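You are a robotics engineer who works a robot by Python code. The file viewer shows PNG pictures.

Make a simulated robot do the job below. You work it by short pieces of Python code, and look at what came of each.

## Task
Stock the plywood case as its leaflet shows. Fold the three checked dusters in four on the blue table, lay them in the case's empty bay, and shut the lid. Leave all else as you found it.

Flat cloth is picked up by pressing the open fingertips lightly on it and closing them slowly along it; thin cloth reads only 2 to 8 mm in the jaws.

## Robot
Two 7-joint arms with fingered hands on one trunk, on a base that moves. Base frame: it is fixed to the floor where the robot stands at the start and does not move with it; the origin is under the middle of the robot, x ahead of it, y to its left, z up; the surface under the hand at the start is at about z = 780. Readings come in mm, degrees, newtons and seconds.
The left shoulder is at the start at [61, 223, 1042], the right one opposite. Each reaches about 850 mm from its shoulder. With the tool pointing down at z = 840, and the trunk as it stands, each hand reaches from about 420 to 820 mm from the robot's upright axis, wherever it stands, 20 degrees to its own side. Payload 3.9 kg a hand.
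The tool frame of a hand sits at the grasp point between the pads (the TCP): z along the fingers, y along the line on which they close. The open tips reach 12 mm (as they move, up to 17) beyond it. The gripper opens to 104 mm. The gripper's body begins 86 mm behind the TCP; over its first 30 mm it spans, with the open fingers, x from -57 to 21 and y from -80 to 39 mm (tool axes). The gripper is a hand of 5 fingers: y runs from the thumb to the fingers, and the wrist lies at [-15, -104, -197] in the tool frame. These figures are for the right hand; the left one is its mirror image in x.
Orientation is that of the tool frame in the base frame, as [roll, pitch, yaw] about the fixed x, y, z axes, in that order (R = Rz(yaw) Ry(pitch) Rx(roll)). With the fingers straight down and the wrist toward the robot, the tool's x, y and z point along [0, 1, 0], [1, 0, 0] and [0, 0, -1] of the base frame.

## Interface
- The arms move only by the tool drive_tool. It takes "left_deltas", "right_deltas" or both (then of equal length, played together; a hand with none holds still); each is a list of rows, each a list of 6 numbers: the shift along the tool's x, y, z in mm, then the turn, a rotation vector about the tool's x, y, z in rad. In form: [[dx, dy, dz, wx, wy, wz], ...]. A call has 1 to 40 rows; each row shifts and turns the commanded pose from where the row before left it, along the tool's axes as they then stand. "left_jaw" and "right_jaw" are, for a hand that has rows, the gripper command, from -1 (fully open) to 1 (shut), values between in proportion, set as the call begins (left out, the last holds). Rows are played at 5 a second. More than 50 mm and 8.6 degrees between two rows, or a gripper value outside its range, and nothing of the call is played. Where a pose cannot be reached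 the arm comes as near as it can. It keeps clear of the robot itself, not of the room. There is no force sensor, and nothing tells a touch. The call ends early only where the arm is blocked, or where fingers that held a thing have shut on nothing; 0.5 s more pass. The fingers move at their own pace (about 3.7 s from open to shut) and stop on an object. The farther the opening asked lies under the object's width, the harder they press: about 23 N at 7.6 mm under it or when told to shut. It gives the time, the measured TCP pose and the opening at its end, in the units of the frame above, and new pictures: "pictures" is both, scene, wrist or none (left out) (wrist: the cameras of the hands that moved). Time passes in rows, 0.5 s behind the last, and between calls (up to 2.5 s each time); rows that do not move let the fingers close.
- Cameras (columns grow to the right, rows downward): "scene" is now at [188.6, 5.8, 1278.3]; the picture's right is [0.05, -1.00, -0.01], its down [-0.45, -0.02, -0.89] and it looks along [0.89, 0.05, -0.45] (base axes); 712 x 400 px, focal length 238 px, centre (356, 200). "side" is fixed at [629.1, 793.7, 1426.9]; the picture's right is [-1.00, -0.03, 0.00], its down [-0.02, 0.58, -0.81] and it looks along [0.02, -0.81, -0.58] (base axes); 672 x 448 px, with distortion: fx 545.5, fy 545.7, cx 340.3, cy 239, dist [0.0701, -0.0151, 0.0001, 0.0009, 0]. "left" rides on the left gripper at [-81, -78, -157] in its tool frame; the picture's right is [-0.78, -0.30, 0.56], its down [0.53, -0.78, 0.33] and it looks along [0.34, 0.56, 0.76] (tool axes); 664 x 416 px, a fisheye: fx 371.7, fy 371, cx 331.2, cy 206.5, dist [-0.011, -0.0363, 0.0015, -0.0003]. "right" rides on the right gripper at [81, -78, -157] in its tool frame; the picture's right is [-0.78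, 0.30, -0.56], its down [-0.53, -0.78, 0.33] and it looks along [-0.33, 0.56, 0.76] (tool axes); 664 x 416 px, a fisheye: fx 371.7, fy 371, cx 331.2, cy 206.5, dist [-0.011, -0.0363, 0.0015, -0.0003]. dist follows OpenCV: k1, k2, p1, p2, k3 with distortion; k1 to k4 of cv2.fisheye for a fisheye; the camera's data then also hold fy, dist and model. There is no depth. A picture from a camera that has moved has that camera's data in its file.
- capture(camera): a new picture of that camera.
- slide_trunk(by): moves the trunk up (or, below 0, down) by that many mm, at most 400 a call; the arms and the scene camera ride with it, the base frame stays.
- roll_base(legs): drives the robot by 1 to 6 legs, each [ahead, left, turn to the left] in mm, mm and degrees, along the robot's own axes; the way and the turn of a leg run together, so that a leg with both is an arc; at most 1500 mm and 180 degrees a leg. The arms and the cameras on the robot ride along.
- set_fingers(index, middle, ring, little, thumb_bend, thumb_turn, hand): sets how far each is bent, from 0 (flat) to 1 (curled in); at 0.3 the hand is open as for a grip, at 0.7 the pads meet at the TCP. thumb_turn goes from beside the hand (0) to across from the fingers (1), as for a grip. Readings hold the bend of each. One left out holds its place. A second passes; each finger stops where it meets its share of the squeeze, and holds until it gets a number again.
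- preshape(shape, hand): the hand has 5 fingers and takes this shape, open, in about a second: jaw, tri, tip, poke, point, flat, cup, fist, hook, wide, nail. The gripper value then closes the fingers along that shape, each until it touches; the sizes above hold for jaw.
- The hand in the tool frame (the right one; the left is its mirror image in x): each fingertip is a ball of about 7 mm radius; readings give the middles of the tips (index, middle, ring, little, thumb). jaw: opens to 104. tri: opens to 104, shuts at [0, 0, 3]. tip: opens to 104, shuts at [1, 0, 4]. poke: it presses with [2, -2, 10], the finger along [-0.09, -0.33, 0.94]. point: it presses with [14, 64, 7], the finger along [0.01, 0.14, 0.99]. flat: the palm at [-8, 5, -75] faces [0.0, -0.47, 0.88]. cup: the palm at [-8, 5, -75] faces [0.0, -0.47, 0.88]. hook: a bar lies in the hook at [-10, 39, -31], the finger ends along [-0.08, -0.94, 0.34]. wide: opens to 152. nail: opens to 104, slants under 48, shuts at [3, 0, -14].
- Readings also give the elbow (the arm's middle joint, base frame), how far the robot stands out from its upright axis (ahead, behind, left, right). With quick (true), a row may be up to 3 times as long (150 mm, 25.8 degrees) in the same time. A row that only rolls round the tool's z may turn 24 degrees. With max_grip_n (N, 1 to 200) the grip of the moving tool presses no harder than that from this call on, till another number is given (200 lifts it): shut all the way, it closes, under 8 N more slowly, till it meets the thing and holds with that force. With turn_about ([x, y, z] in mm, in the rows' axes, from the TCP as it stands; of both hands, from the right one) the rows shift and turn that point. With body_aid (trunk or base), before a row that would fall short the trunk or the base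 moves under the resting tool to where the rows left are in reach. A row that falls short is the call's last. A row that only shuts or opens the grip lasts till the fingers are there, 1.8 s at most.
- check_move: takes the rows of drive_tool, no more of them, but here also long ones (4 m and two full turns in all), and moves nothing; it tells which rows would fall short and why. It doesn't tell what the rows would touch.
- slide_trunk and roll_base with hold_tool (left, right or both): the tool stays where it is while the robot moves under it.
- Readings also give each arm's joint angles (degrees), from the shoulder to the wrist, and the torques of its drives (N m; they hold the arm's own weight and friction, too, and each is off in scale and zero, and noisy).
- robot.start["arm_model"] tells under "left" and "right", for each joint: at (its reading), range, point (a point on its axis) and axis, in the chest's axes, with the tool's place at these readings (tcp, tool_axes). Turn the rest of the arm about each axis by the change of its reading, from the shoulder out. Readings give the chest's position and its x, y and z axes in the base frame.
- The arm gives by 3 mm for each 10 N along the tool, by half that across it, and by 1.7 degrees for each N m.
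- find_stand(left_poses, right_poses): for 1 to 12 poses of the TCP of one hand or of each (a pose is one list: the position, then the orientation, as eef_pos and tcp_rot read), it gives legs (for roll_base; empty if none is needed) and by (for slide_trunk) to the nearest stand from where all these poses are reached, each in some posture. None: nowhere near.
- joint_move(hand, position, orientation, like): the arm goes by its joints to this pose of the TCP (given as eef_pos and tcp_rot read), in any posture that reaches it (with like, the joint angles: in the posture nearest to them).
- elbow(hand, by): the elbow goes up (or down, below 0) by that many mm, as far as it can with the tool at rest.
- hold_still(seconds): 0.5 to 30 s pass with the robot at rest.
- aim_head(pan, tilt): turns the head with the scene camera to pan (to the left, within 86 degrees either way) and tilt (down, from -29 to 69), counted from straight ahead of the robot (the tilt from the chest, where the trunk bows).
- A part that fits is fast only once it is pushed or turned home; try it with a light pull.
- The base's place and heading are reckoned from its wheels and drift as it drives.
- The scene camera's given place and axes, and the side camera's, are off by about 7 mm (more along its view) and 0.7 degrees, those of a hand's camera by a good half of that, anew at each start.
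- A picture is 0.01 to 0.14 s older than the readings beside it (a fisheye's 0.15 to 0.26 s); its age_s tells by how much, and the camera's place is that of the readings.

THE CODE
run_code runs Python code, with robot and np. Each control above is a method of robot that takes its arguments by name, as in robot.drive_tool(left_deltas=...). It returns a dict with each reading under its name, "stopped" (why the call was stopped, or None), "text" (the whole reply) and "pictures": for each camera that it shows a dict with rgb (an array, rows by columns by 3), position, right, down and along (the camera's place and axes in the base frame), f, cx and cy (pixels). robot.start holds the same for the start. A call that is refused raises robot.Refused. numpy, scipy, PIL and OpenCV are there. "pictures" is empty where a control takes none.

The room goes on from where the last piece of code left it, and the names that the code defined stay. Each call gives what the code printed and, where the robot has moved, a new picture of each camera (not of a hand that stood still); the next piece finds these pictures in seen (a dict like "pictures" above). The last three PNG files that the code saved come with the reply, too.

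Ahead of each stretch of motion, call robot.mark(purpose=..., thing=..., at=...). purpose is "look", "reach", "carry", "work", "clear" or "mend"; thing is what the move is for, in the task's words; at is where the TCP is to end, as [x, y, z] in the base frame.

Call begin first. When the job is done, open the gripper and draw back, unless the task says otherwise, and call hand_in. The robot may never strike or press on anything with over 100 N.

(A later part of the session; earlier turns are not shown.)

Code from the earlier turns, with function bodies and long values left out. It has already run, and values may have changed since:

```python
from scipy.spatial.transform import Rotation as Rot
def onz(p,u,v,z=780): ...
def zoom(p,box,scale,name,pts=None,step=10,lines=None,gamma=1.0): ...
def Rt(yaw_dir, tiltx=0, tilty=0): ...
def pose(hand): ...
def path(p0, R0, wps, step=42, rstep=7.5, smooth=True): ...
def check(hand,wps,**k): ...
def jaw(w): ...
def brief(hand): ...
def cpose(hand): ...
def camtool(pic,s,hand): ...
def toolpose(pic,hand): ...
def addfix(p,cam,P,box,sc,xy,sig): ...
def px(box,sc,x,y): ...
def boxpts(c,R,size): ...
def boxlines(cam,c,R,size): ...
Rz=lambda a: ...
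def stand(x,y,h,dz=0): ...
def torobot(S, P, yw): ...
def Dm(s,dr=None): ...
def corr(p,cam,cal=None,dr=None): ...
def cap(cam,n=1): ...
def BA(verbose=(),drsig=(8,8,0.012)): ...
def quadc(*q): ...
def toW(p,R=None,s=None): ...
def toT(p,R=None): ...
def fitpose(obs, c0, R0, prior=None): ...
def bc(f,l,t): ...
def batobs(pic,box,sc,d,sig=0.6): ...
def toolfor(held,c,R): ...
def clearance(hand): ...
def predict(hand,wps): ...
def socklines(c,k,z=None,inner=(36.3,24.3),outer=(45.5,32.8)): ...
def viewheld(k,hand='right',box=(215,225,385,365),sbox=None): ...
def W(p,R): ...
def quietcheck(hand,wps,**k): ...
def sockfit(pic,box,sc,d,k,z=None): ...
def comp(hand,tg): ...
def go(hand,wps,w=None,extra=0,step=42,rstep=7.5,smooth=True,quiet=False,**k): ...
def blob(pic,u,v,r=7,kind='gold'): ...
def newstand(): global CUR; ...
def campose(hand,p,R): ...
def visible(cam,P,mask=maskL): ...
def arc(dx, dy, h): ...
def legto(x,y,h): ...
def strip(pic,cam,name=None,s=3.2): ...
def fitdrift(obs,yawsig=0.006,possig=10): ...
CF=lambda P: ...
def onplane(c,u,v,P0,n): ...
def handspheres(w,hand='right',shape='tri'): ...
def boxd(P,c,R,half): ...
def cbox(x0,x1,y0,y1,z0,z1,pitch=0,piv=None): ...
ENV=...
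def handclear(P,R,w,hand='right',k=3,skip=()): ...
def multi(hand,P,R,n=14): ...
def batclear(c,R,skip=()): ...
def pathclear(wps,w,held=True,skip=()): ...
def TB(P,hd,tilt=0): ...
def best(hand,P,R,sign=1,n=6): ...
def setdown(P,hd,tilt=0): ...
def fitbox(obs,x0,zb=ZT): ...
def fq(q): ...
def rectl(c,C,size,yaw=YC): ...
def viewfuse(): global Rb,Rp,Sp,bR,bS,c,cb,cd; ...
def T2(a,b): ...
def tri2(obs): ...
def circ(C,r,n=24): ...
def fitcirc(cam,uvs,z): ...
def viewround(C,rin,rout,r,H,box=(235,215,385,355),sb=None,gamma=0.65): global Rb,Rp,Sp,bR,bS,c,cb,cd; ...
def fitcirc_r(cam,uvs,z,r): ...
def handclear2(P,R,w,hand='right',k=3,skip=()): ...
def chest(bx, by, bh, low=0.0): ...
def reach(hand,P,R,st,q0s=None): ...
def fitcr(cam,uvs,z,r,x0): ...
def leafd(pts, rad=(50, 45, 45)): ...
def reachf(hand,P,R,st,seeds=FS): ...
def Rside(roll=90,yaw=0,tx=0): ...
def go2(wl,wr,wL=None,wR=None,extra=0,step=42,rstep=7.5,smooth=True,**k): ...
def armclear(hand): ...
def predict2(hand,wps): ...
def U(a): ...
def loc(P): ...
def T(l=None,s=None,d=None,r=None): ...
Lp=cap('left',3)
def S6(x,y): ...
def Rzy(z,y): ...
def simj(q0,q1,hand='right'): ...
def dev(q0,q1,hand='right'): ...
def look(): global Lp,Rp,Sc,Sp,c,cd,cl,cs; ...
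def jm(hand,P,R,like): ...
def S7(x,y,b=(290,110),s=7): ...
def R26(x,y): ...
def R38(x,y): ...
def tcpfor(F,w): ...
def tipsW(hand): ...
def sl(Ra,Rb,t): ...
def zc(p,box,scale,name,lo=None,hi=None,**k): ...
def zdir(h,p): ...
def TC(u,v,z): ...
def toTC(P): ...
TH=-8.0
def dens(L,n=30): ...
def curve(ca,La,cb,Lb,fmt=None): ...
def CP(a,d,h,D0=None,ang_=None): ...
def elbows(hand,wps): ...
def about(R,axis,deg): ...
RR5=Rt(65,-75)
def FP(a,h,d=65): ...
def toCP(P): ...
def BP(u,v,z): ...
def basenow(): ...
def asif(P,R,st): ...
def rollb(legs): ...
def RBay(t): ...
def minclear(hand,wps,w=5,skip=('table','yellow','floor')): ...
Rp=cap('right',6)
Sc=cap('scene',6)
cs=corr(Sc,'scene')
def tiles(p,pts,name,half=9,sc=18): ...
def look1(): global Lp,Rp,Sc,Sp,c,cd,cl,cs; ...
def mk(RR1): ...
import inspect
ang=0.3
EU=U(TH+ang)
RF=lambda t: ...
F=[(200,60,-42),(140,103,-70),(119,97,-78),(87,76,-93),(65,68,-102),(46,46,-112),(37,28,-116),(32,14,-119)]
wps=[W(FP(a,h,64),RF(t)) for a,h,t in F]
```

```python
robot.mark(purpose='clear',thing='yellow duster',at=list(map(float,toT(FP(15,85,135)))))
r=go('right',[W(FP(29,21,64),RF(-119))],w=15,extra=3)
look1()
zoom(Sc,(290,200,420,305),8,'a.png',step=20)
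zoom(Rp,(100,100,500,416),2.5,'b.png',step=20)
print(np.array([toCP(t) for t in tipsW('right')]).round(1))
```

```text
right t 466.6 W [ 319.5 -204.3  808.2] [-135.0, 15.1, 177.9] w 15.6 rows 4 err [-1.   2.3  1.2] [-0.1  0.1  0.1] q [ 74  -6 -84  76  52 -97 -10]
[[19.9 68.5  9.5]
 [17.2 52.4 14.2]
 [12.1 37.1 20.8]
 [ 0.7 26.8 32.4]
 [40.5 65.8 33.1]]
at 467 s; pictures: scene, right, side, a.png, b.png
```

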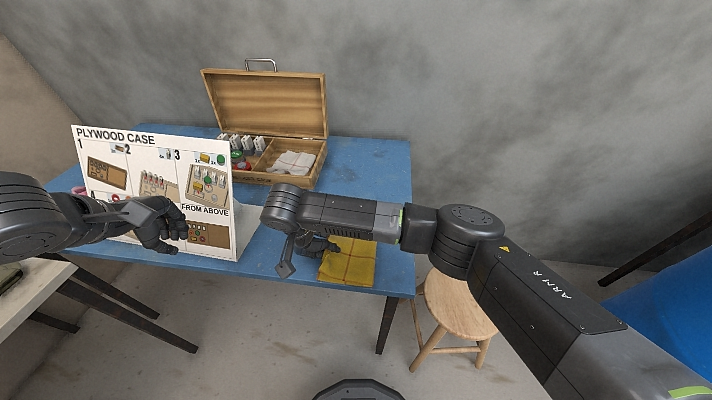

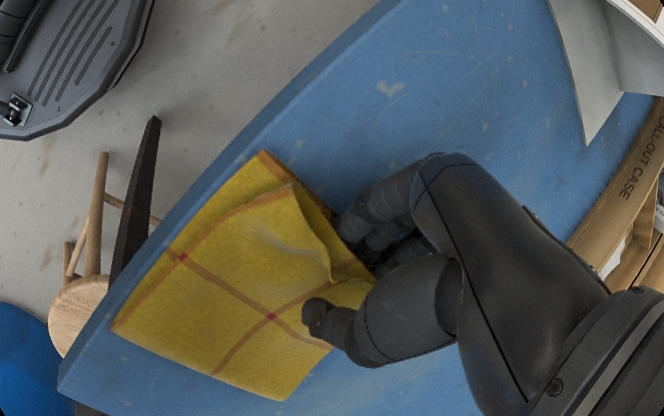

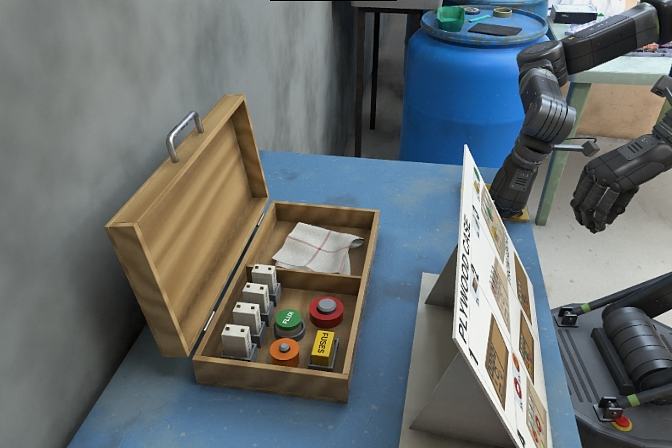

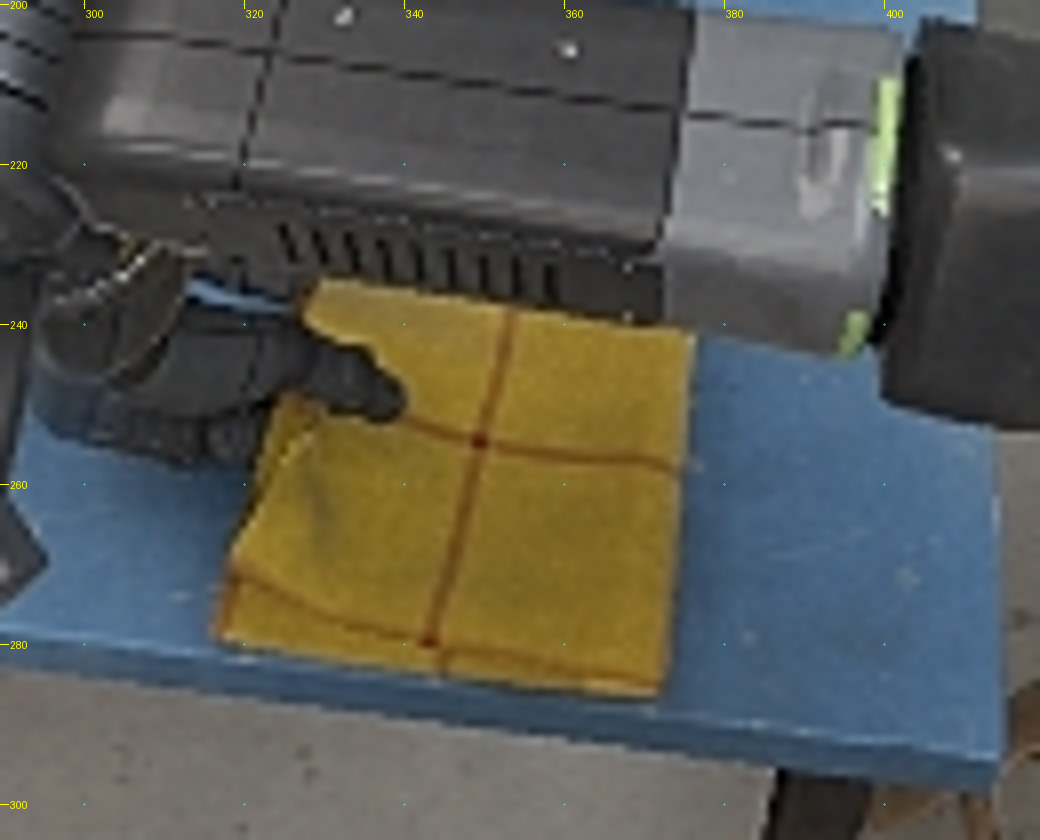

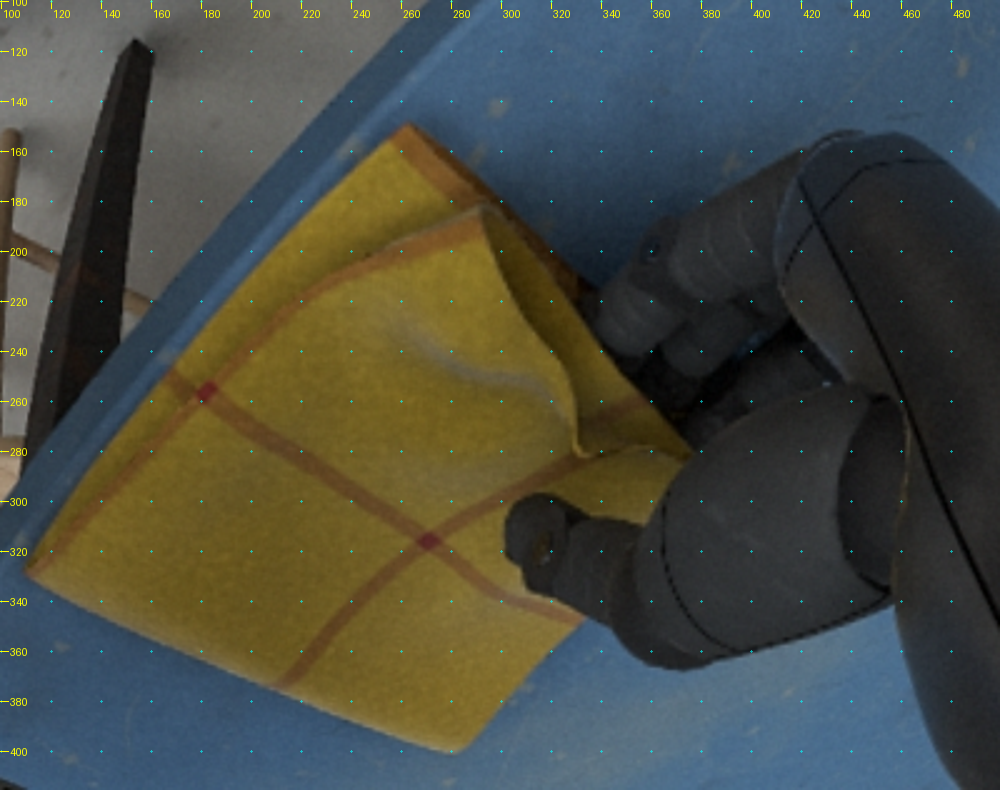

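```python
RG=Rt(30,-48)
wps=[W(FP(-15,21,78),RF(-119))+(16,),W(FP(-28,45,100),RF(-112)),W(FP(15,85,135),sl(RF(-112),RG,0.3)),W(TC(-25,165,850),sl(RF(-112),RG,0.75))]
print(quietcheck('right',wps),minclear('right',wps,15))
print(np.degrees(Rot.from_matrix(RF(-112).T@RG).magnitude()))
print(toW(pose('left')[0]))
for w_ in wps:
    P,R=toW(w_[0],w_[1]); print(P.round(0),(P+R@np.array([81,-78,-157])).round(0),(P+R@np.array([-15,-104,-197])).round(0))
```

```text
every row is in reach [('leaf', 95.8), ('front', 209.6), ('right', 209.6), ('div', 300.5), ('peg', 363.0)]
94.70322176372859
[249.27762268  74.63375386 953.2       ]
[ 313. -161.  807.] [ 190. -107.  946.] [ 271.  -95. 1016.]
[ 293. -145.  831.] [ 168. -108.  974.] [ 247. -105. 1046.]
[ 252. -183.  871.] [ 108. -180.  999.] [ 170. -222. 1075.]
[ 216. -235.  850.] [  42. -255.  929.] [  68. -350.  971.]
at 467 s; pictures: scene, side
```

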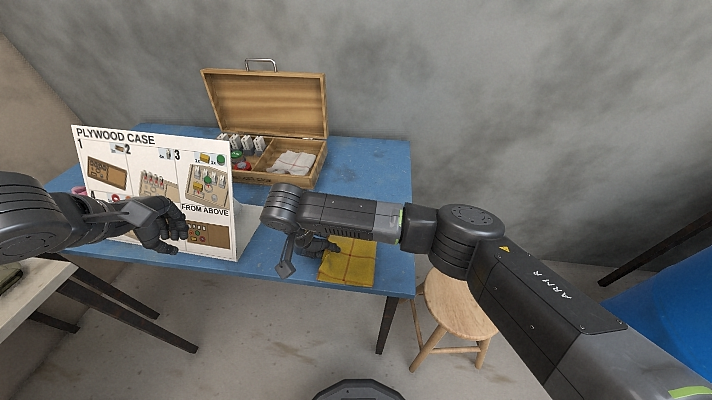

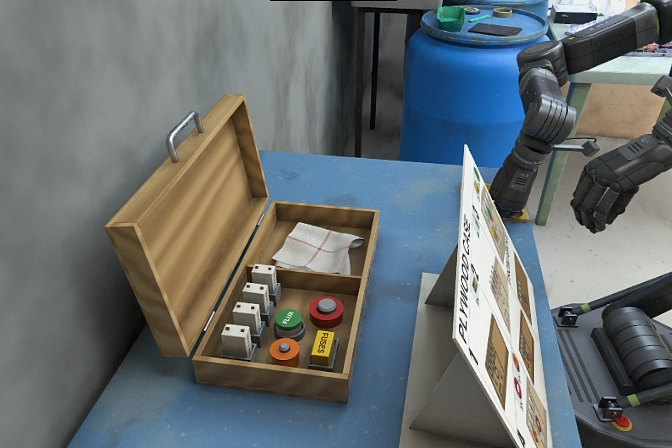

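```python
wps[-1]=W(TC(-45,160,845),sl(RF(-112),RG,0.8))
robot.mark(purpose='clear',thing='yellow duster',at=list(map(float,wps[-1][0])))
r=go('right',wps)
look()
zoom(Sc,(290,210,420,305),8,'a.png',step=10)
zoom(Rp,(100,0,500,316),3,'b.png',step=20)
zoom(Lp,(534,0,664,200),4,'c.png',step=20)
```

```text
right t 470.5 W [ 194.9 -236.   846.6] [146.6, 10.0, 125.5] w 16.0 rows 14 err [-1.   1.2  1.6] [-0.  -0.2 -0. ] q [ 44  32 -92 139 -26 -73  60]
at 471 s; pictures: scene, right, side, a.png, b.png, c.png
```

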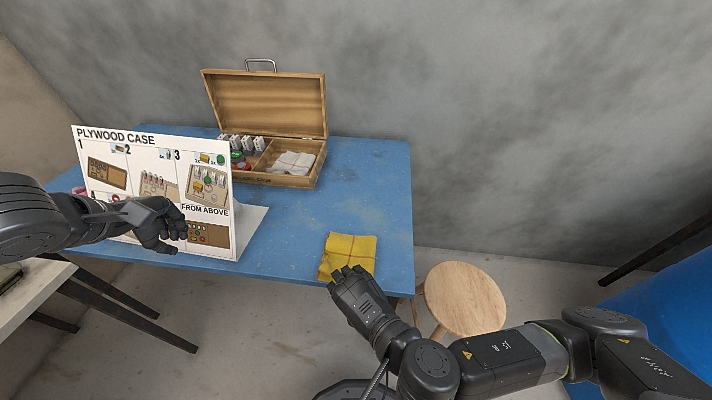

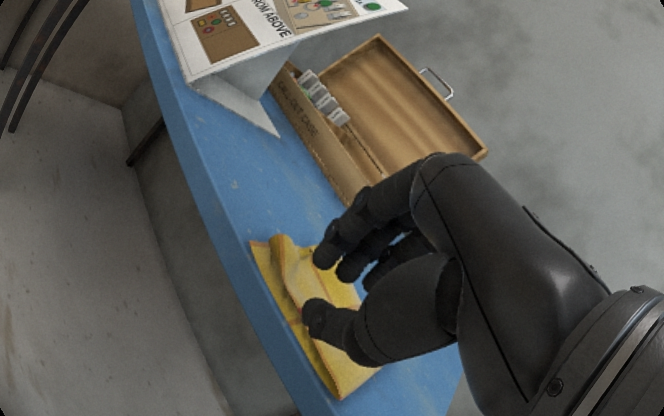

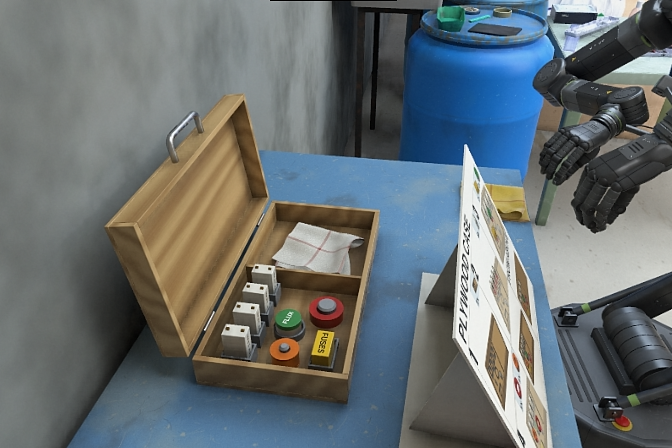

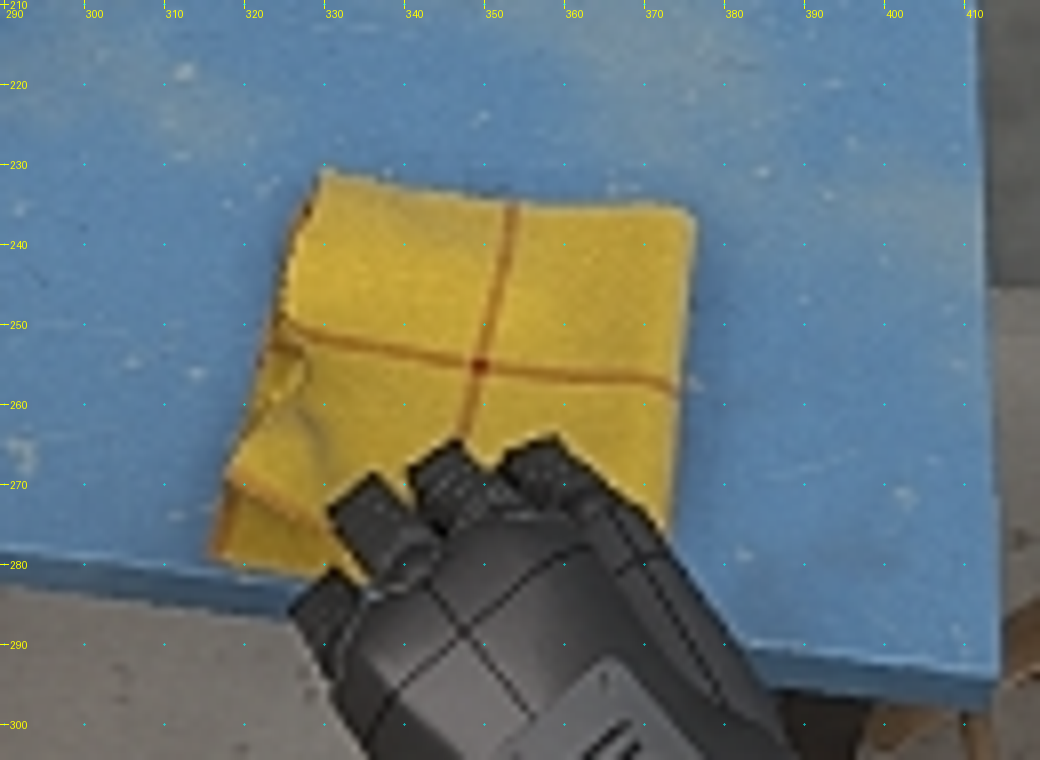

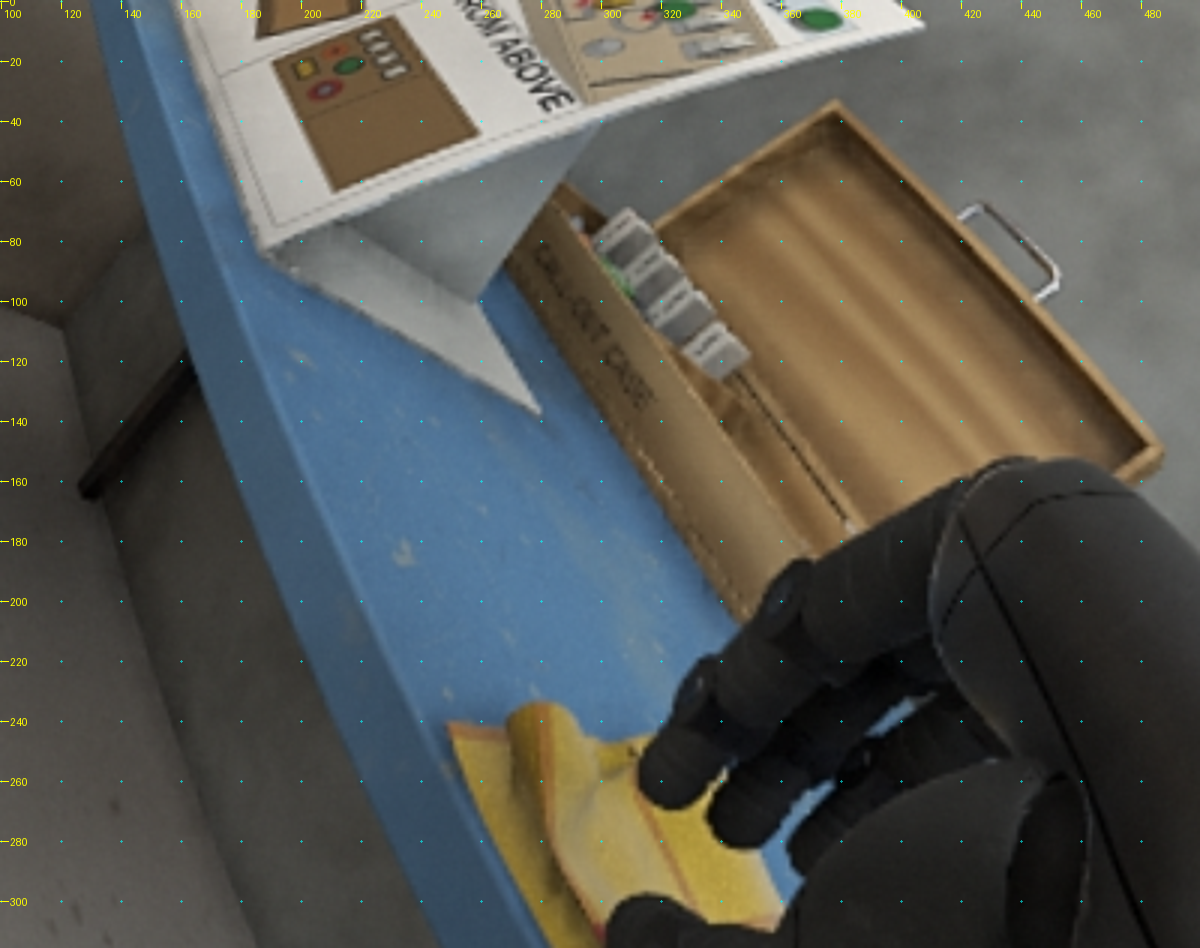

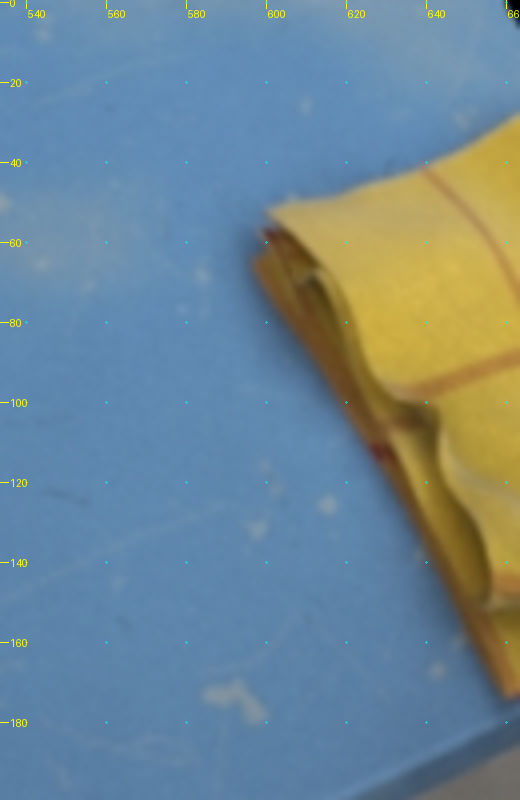

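```python
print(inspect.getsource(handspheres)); print(ENV['table'])
for n,uv,z in [('near-left low',(315.8,279),783),('upper near corner',(318.3,269.5),795),('far-left',(329.5,231),792),('far-right',(376,236.5),788),('centre',(349.4,255.1),788)]:
    print(n,toTC(onz(cs,*uv,z)).round(1))
for w in (62,70):
    S=handspheres(w,'right'); C=np.array([toTC(TC(9,158,764)+RG@s[:3]) for s in S])
    d=np.hypot(np.maximum(-C[:,0],0),np.maximum(np.maximum(C[:,2]-781.6,751-C[:,2]),0))-S[:,3]
    i=np.argsort(d)[:6]; print(w,np.c_[S[i],C[i],d[i]].round(1))
```

```text
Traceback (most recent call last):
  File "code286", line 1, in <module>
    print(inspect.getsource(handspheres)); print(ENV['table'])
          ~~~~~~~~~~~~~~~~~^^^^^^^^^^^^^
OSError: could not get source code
at 471 s; pictures: none, as the robot has not moved
```

```python
for n,uv,z in [('near-left low',(315.8,279),783),('upper near corner',(318.3,269.5),795),('far-left',(329.5,231),792),('far-right',(376,236.5),788),('centre',(349.4,255.1),788)]:
    print(n,toTC(onz(cs,*uv,z)).round(1))
np.set_printoptions(suppress=True,linewidth=160)
for w in (62,70):
    S=handspheres(w,'right'); C=np.array([toTC(TC(9,158,764)+RG@s[:3]) for s in S])
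    d=np.hypot(np.maximum(-C[:,0],0),np.maximum(np.maximum(C[:,2]-781.6,751-C[:,2]),0))-S[:,3]
    i=np.argsort(d)[:7]; print(w);print(np.c_[S[i],C[i],d[i]].round(1))
```

```text
near-left low [  4.3 237.5 783. ]
upper near corner [ 23.6 234.7 795. ]
far-left [143.4 233.3 792. ]
far-right [145.  102.7 788. ]
centre [ 77.4 166.4 788. ]
62
[[  9.   38.    4.    7.5  25.8 182.6 789.6   0.5]
 [ -9.   38.    4.    7.5  36.9 168.4 789.6   0.5]
 [  9.   40.8   0.8   7.8  25.4 182.2 793.8   4.4]
 [ -9.   40.8   0.8   7.8  36.5 168.  793.8   4.4]
 [ -9.   43.5  -2.5   8.   36.  167.7 798.    8.4]
 [  9.   43.5  -2.5   8.   24.9 181.9 798.    8.4]
 [  9.   46.2  -5.8   8.2  24.5 181.5 802.2  12.4]]
70
[[  9.   42.    4.    7.5  27.9 184.2 792.5   3.4]
 [ -9.   42.    4.    7.5  39.  170.  792.5   3.4]
 [  9.   44.8   0.8   7.8  27.5 183.9 796.8   7.4]
 [ -9.   44.8   0.8   7.8  38.6 169.7 796.8   7.4]
 [ -9.   47.5  -2.5   8.   38.1 169.3 801.   11.4]
 [  9.   47.5  -2.5   8.   27.  183.5 801.   11.4]
 [-25.5   1.  -54.5   8.2  -6.7 113.4 801.2  12.5]]
at 471 s; pictures: none, as the robot has not moved
```

```python
wps=[W(TC(-22,158,825),RG),W(TC(2,158,795),RG)+(14,),W(TC(9,158,773),RG)+(9,),W(TC(9,158,763.7),RG)+(5,)]
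print(quietcheck('right',wps))
robot.mark(purpose='reach',thing='yellow duster',at=list(map(float,wps[-1][0])))
r=go('right',wps,w=62)
print(np.array([toTC(t) for t in tipsW('right')]).round(1))
look1()
zoom(Sc,(290,210,420,320),7,'a.png',step=10)
zoom(Rp,(150,130,450,400),3.5,'b.png',step=20)
```

```text
every row is in reach
right t 472.9 W [ 247.6 -245.   765. ] [132.1, 0.3, 117.3] w 61.6 rows 10 err [-1.4  1.7  1.3] [ 0.1 -0.1 -0.3] q [ 32  35 -90 116 -61 -55  96]
[[ 26.2 182.3 790.7]
 [ 37.  168.3 790. ]
 [ 45.1 152.9 793.5]
 [ 48.2 137.4 804.3]
 [-11.  145.1 733.7]]
at 473 s; pictures: scene, right, side, a.png, b.png
```

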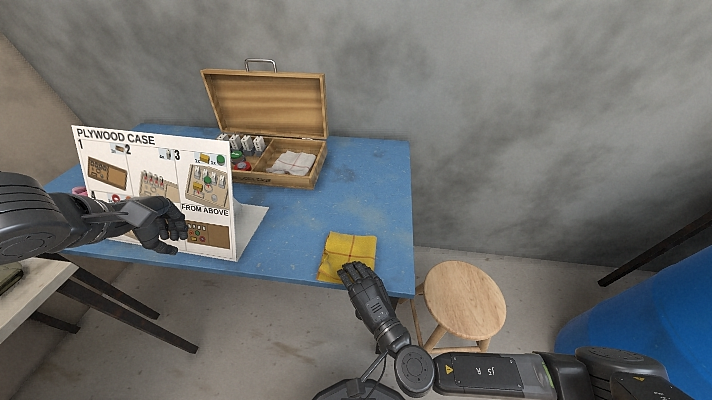

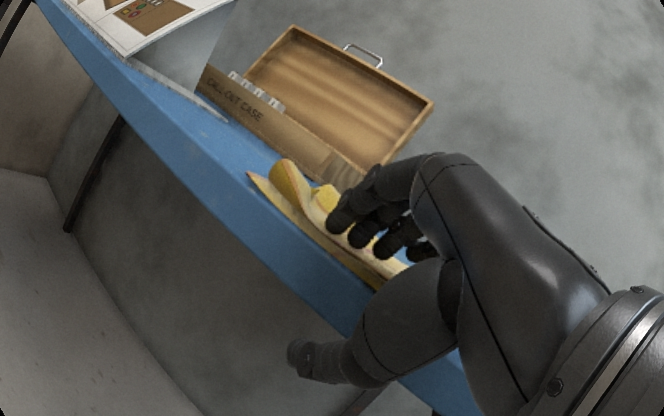

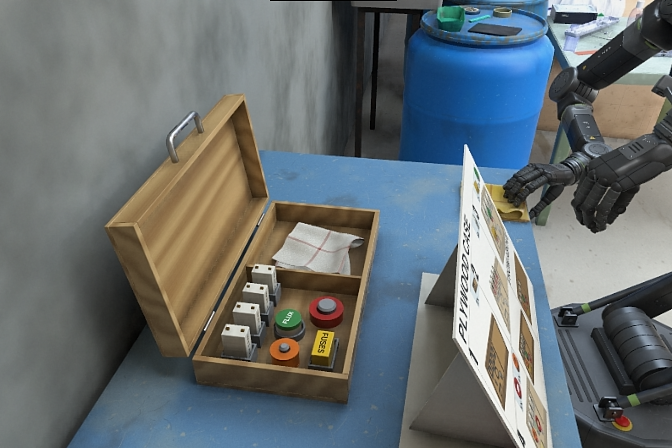

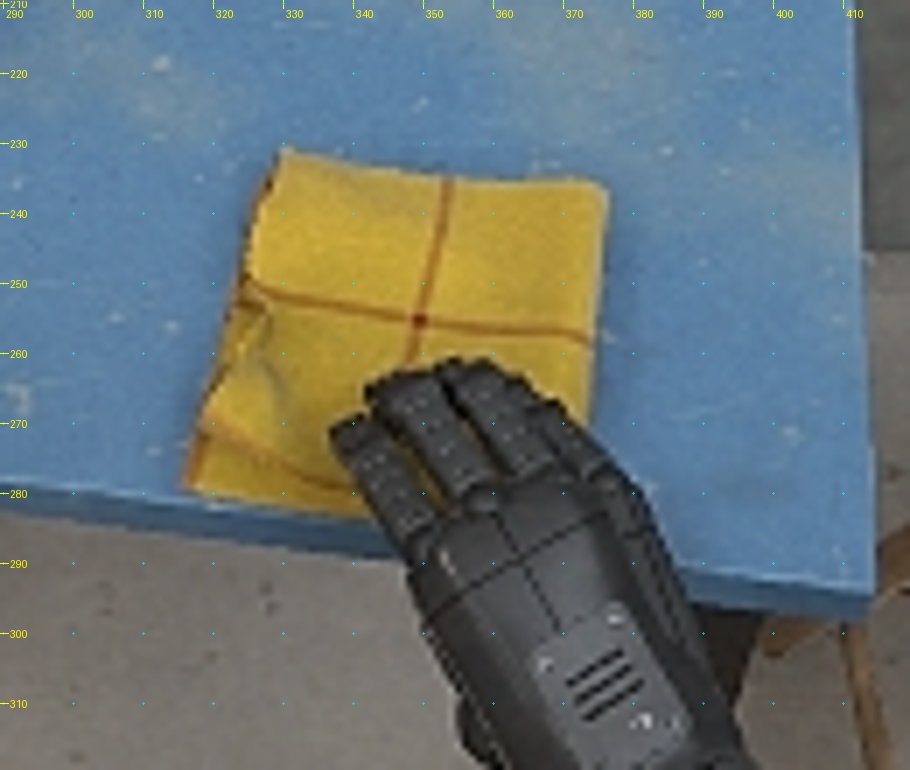

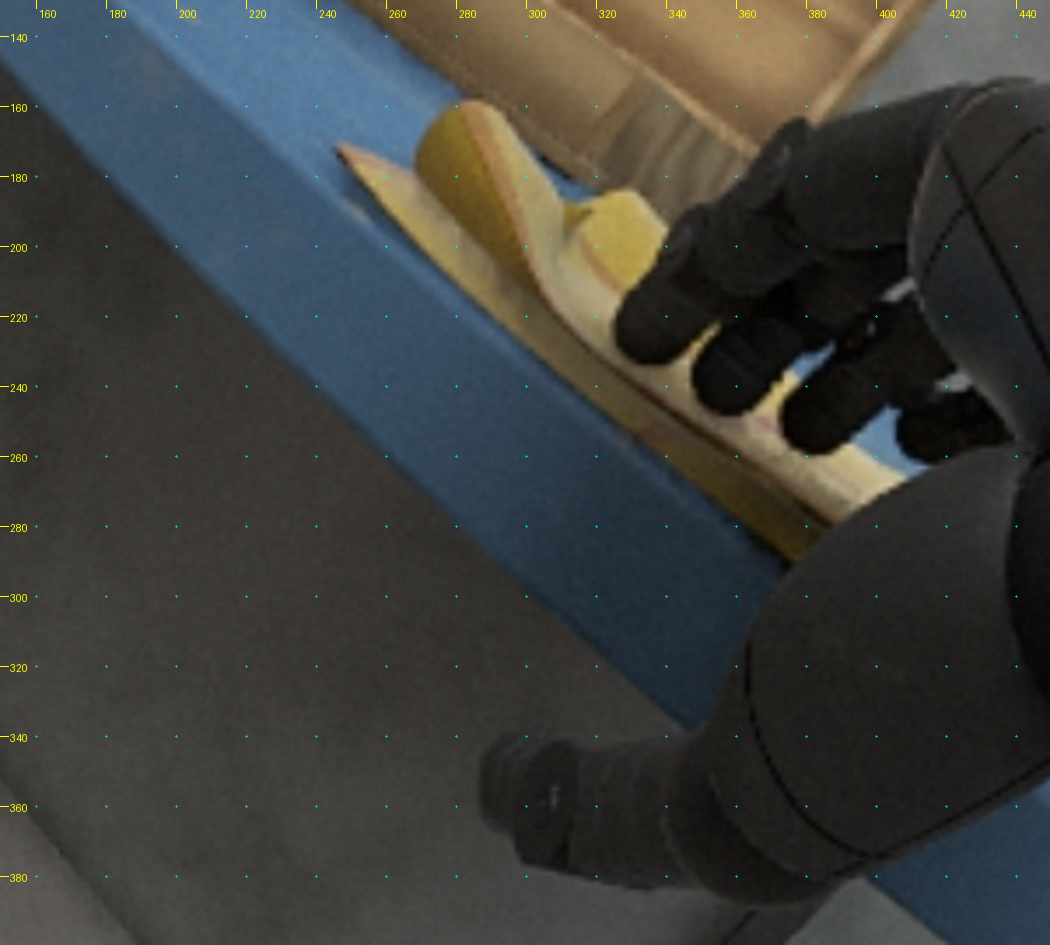

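```python
robot.mark(purpose='work',thing='yellow duster',at=list(map(float,toT(TC(-26,158,763)))))
r=go('right',[W(TC(6,158,763.0),RG)+(4,),W(TC(-25,158,763.0),RG)+(9,)])
print(np.array([toTC(t) for t in tipsW('right')]).round(1))
look1()
zoom(Sc,(290,210,420,320),7,'a.png',step=10)
zoom(Rp,(150,130,450,400),3.5,'b.png',step=20)
```

```text
right t 474.6 W [ 214.1 -240.7  764.3] [132.1, 0.3, 117.3] w 62.0 rows 5 err [-1.2  1.3  1.3] [ 0.1 -0.1 -0.3] q [ 28  34 -91 118 -65 -58  94]
[[ -7.6 181.9 790. ]
 [  3.2 168.  789.3]
 [ 11.4 152.6 792.8]
 [ 14.5 137.  803.6]
 [-44.7 144.8 733. ]]
at 475 s; pictures: scene, right, side, a.png, b.png
```

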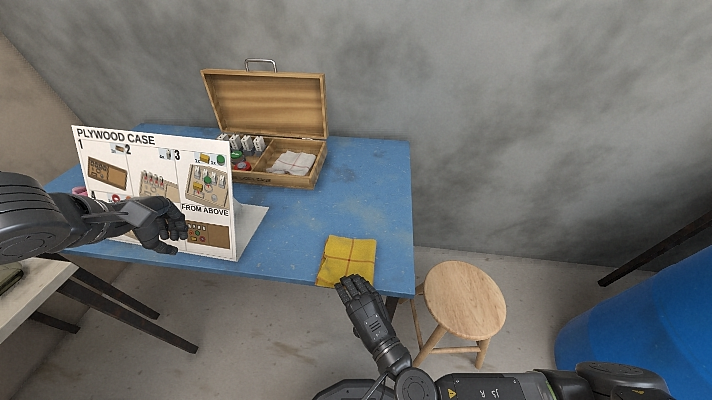

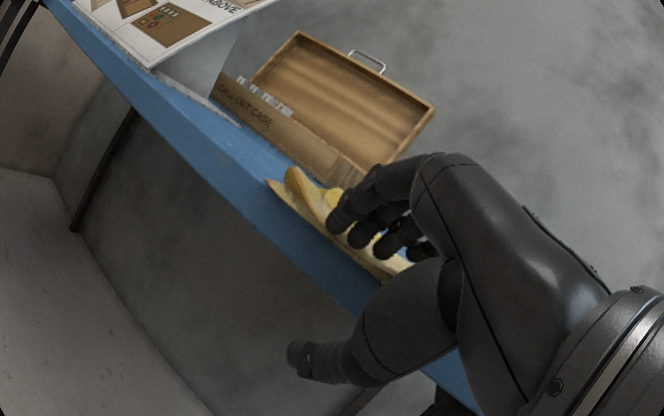

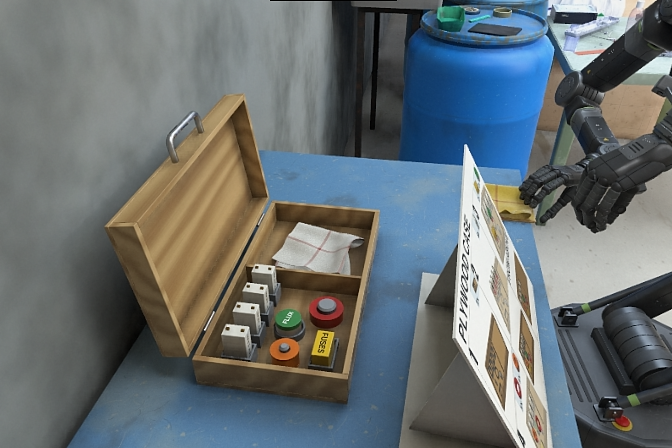

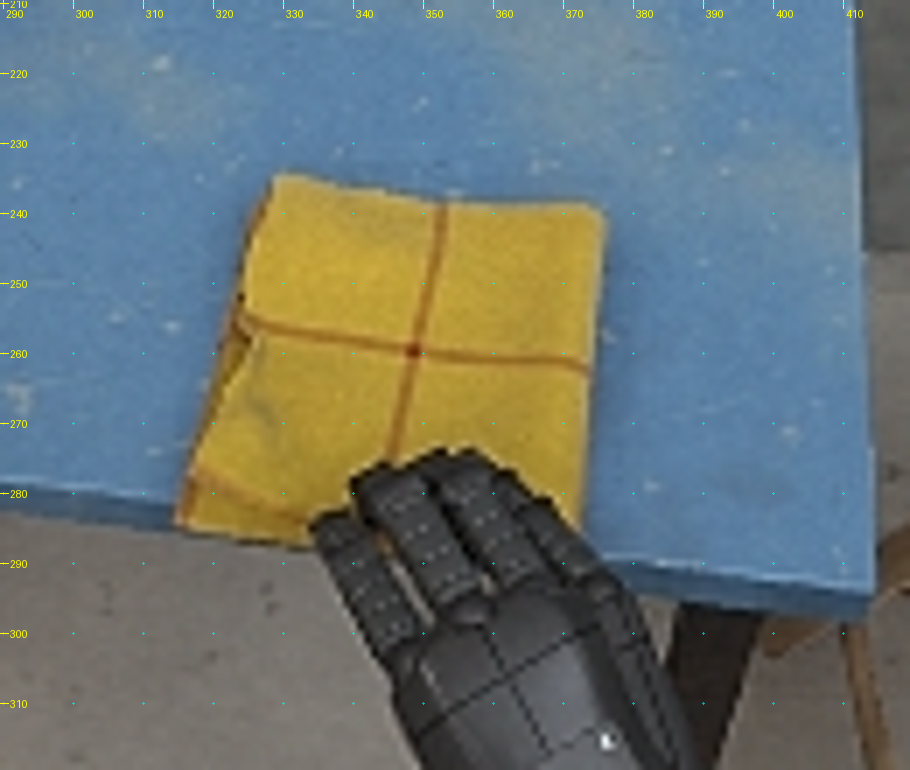

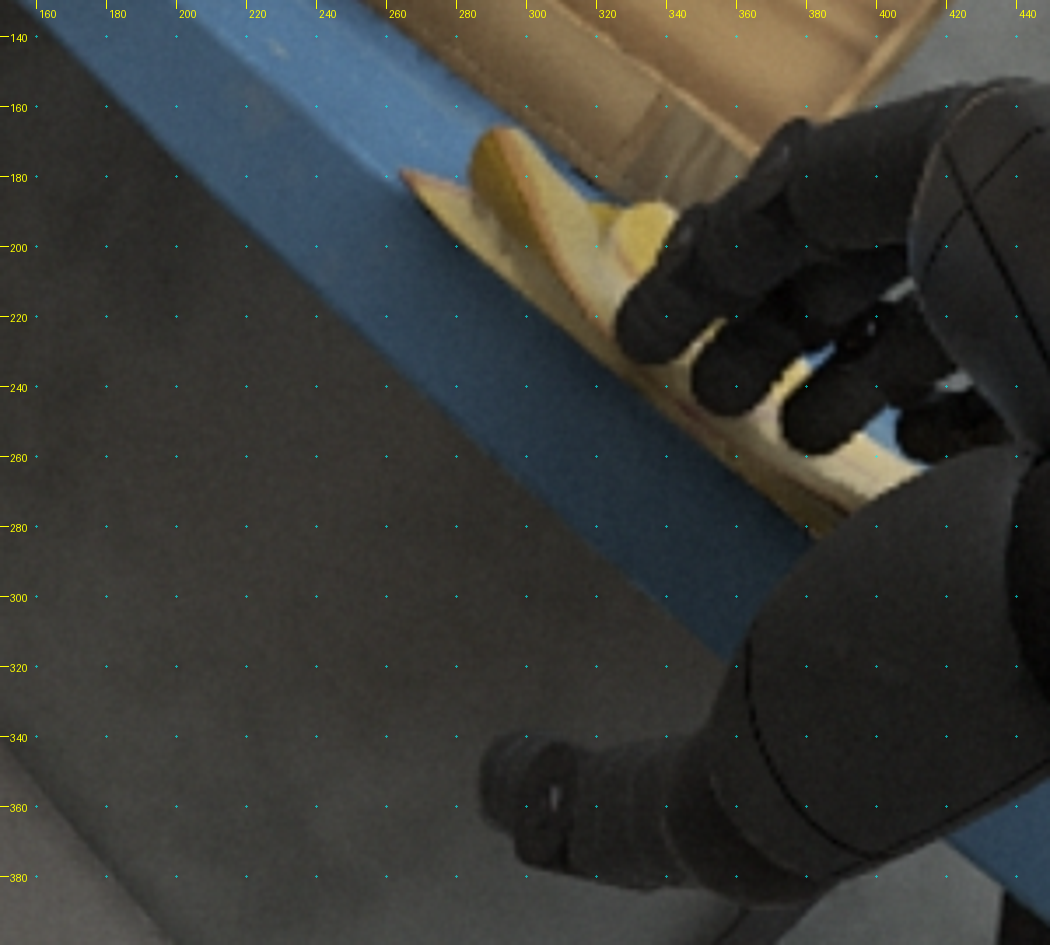

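```python
robot.mark(purpose='mend',thing='yellow duster',at=list(map(float,toT(TC(-16,158,760.5)))))
r=go('right',[W(TC(-22,158,776),RG)+(12,),W(TC(7,158,776),RG)+(16,),W(TC(8,158,760.5),RG)+(6,),W(TC(6,158,760.5),RG)+(2,),W(TC(-15,158,760.5),RG)+(7,)],smooth=False)
print(np.array([toTC(t) for t in tipsW('right')]).round(1))
look1()
zoom(Sc,(290,210,420,320),7,'a.png',step=10)
zoom(Rp,(150,130,450,400),3.5,'b.png',step=20)
```

```text
right t 476.9 W [ 225.1 -241.5  762.8] [131.8, 0.4, 117.2] w 62.8 rows 10 err [-0.2  1.8  2.3] [-0.2 -0.3 -0.3] q [ 29  34 -91 117 -64 -57  95]
[[  3.3 183.  789.2]
 [ 14.4 168.7 789.2]
 [ 22.2 153.1 791.5]
 [ 25.2 137.6 802.3]
 [-33.6 145.5 731.3]]
at 477 s; pictures: scene, right, side, a.png, b.png
```

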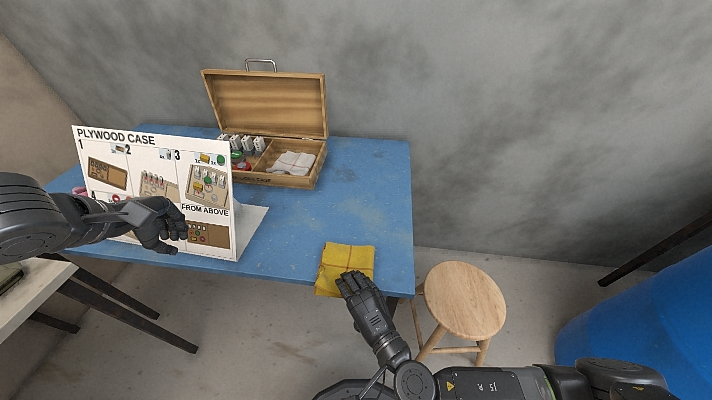

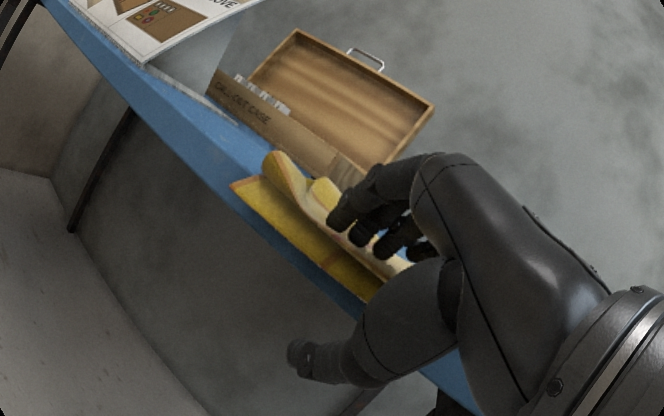

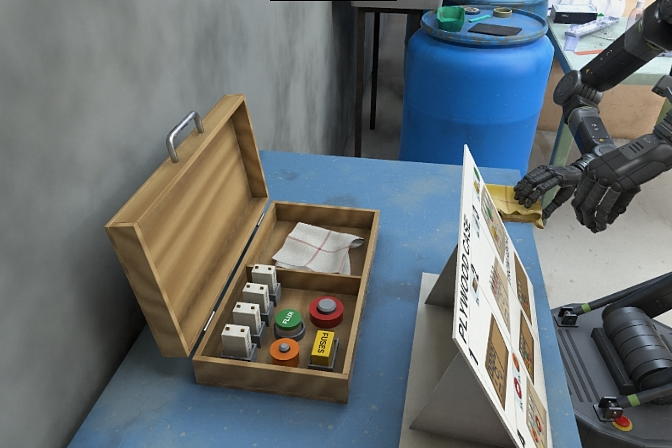

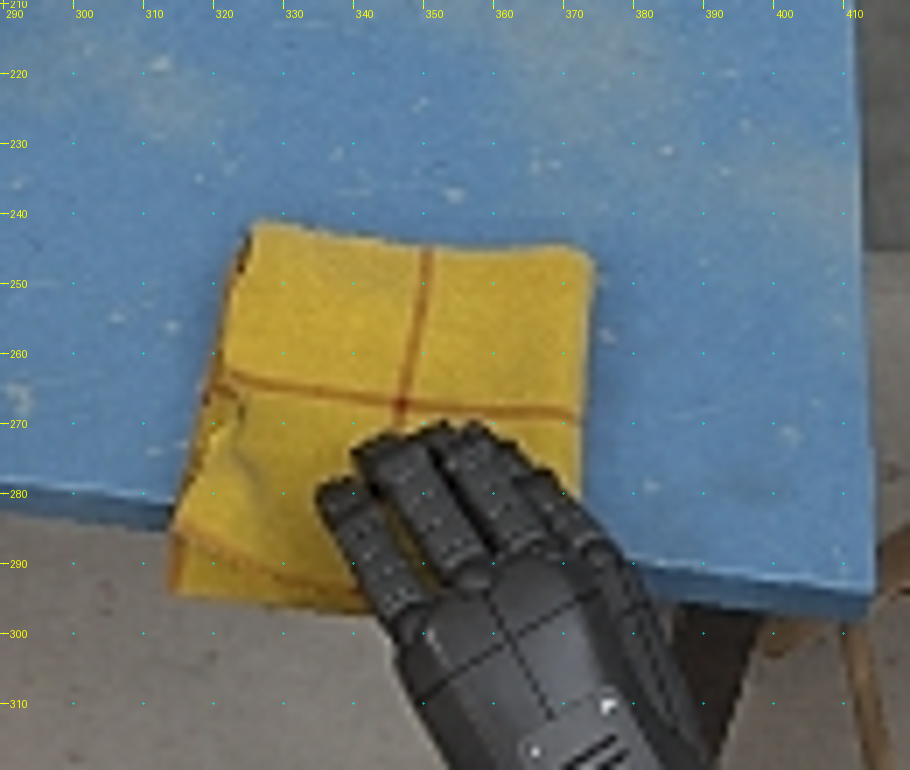

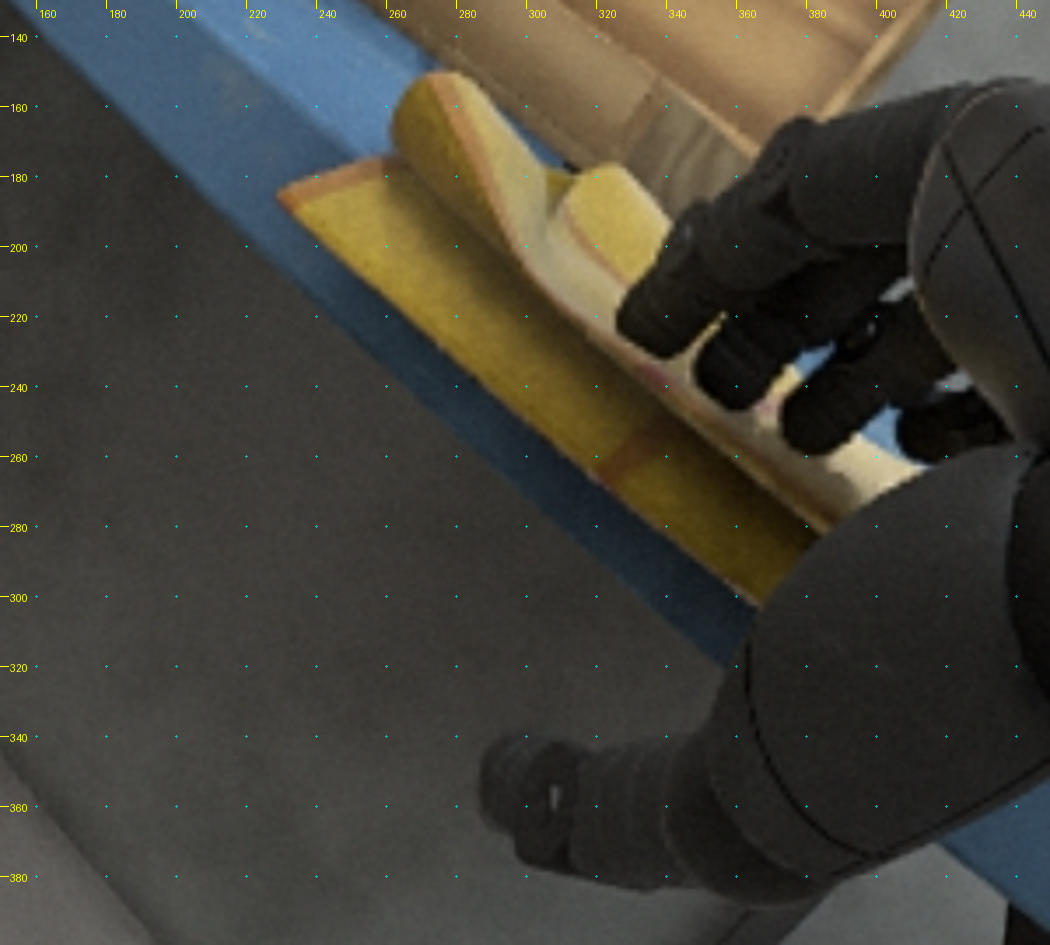

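```python
robot.mark(purpose='reach',thing='yellow duster',at=list(map(float,toT(TC(-5,168,791)))))
r=go('right',[W(TC(-13,160,774),RG)+(14,),W(TC(-4,168,783),RG)+(6,),W(TC(-4.5,168,791),RG)+(2,)],w=0,extra=5,max_grip_n=16)
print(np.array([toTC(t) for t in tipsW('right')]).round(1))
look1()
zoom(Sc,(290,210,420,320),7,'a.png',step=10)
zoom(Rp,(150,130,450,400),3.5,'b.png',step=20)
```

```text
right t 480.2 W [ 235.8 -233.   792.2] [131.9, 0.0, 117.3] w 0.0 rows 13 err [-1.3  1.9  1.2] [-0.1  0.1 -0.1] q [ 32  34 -89 120 -58 -58  90]
[[ -4.6 180.6 793.9]
 [  8.5 165.6 793. ]
 [ 12.1 148.1 792.3]
 [ 13.9 130.6 802.7]
 [ -7.  168.9 782.2]]
at 480 s; pictures: scene, right, side, a.png, b.png
```

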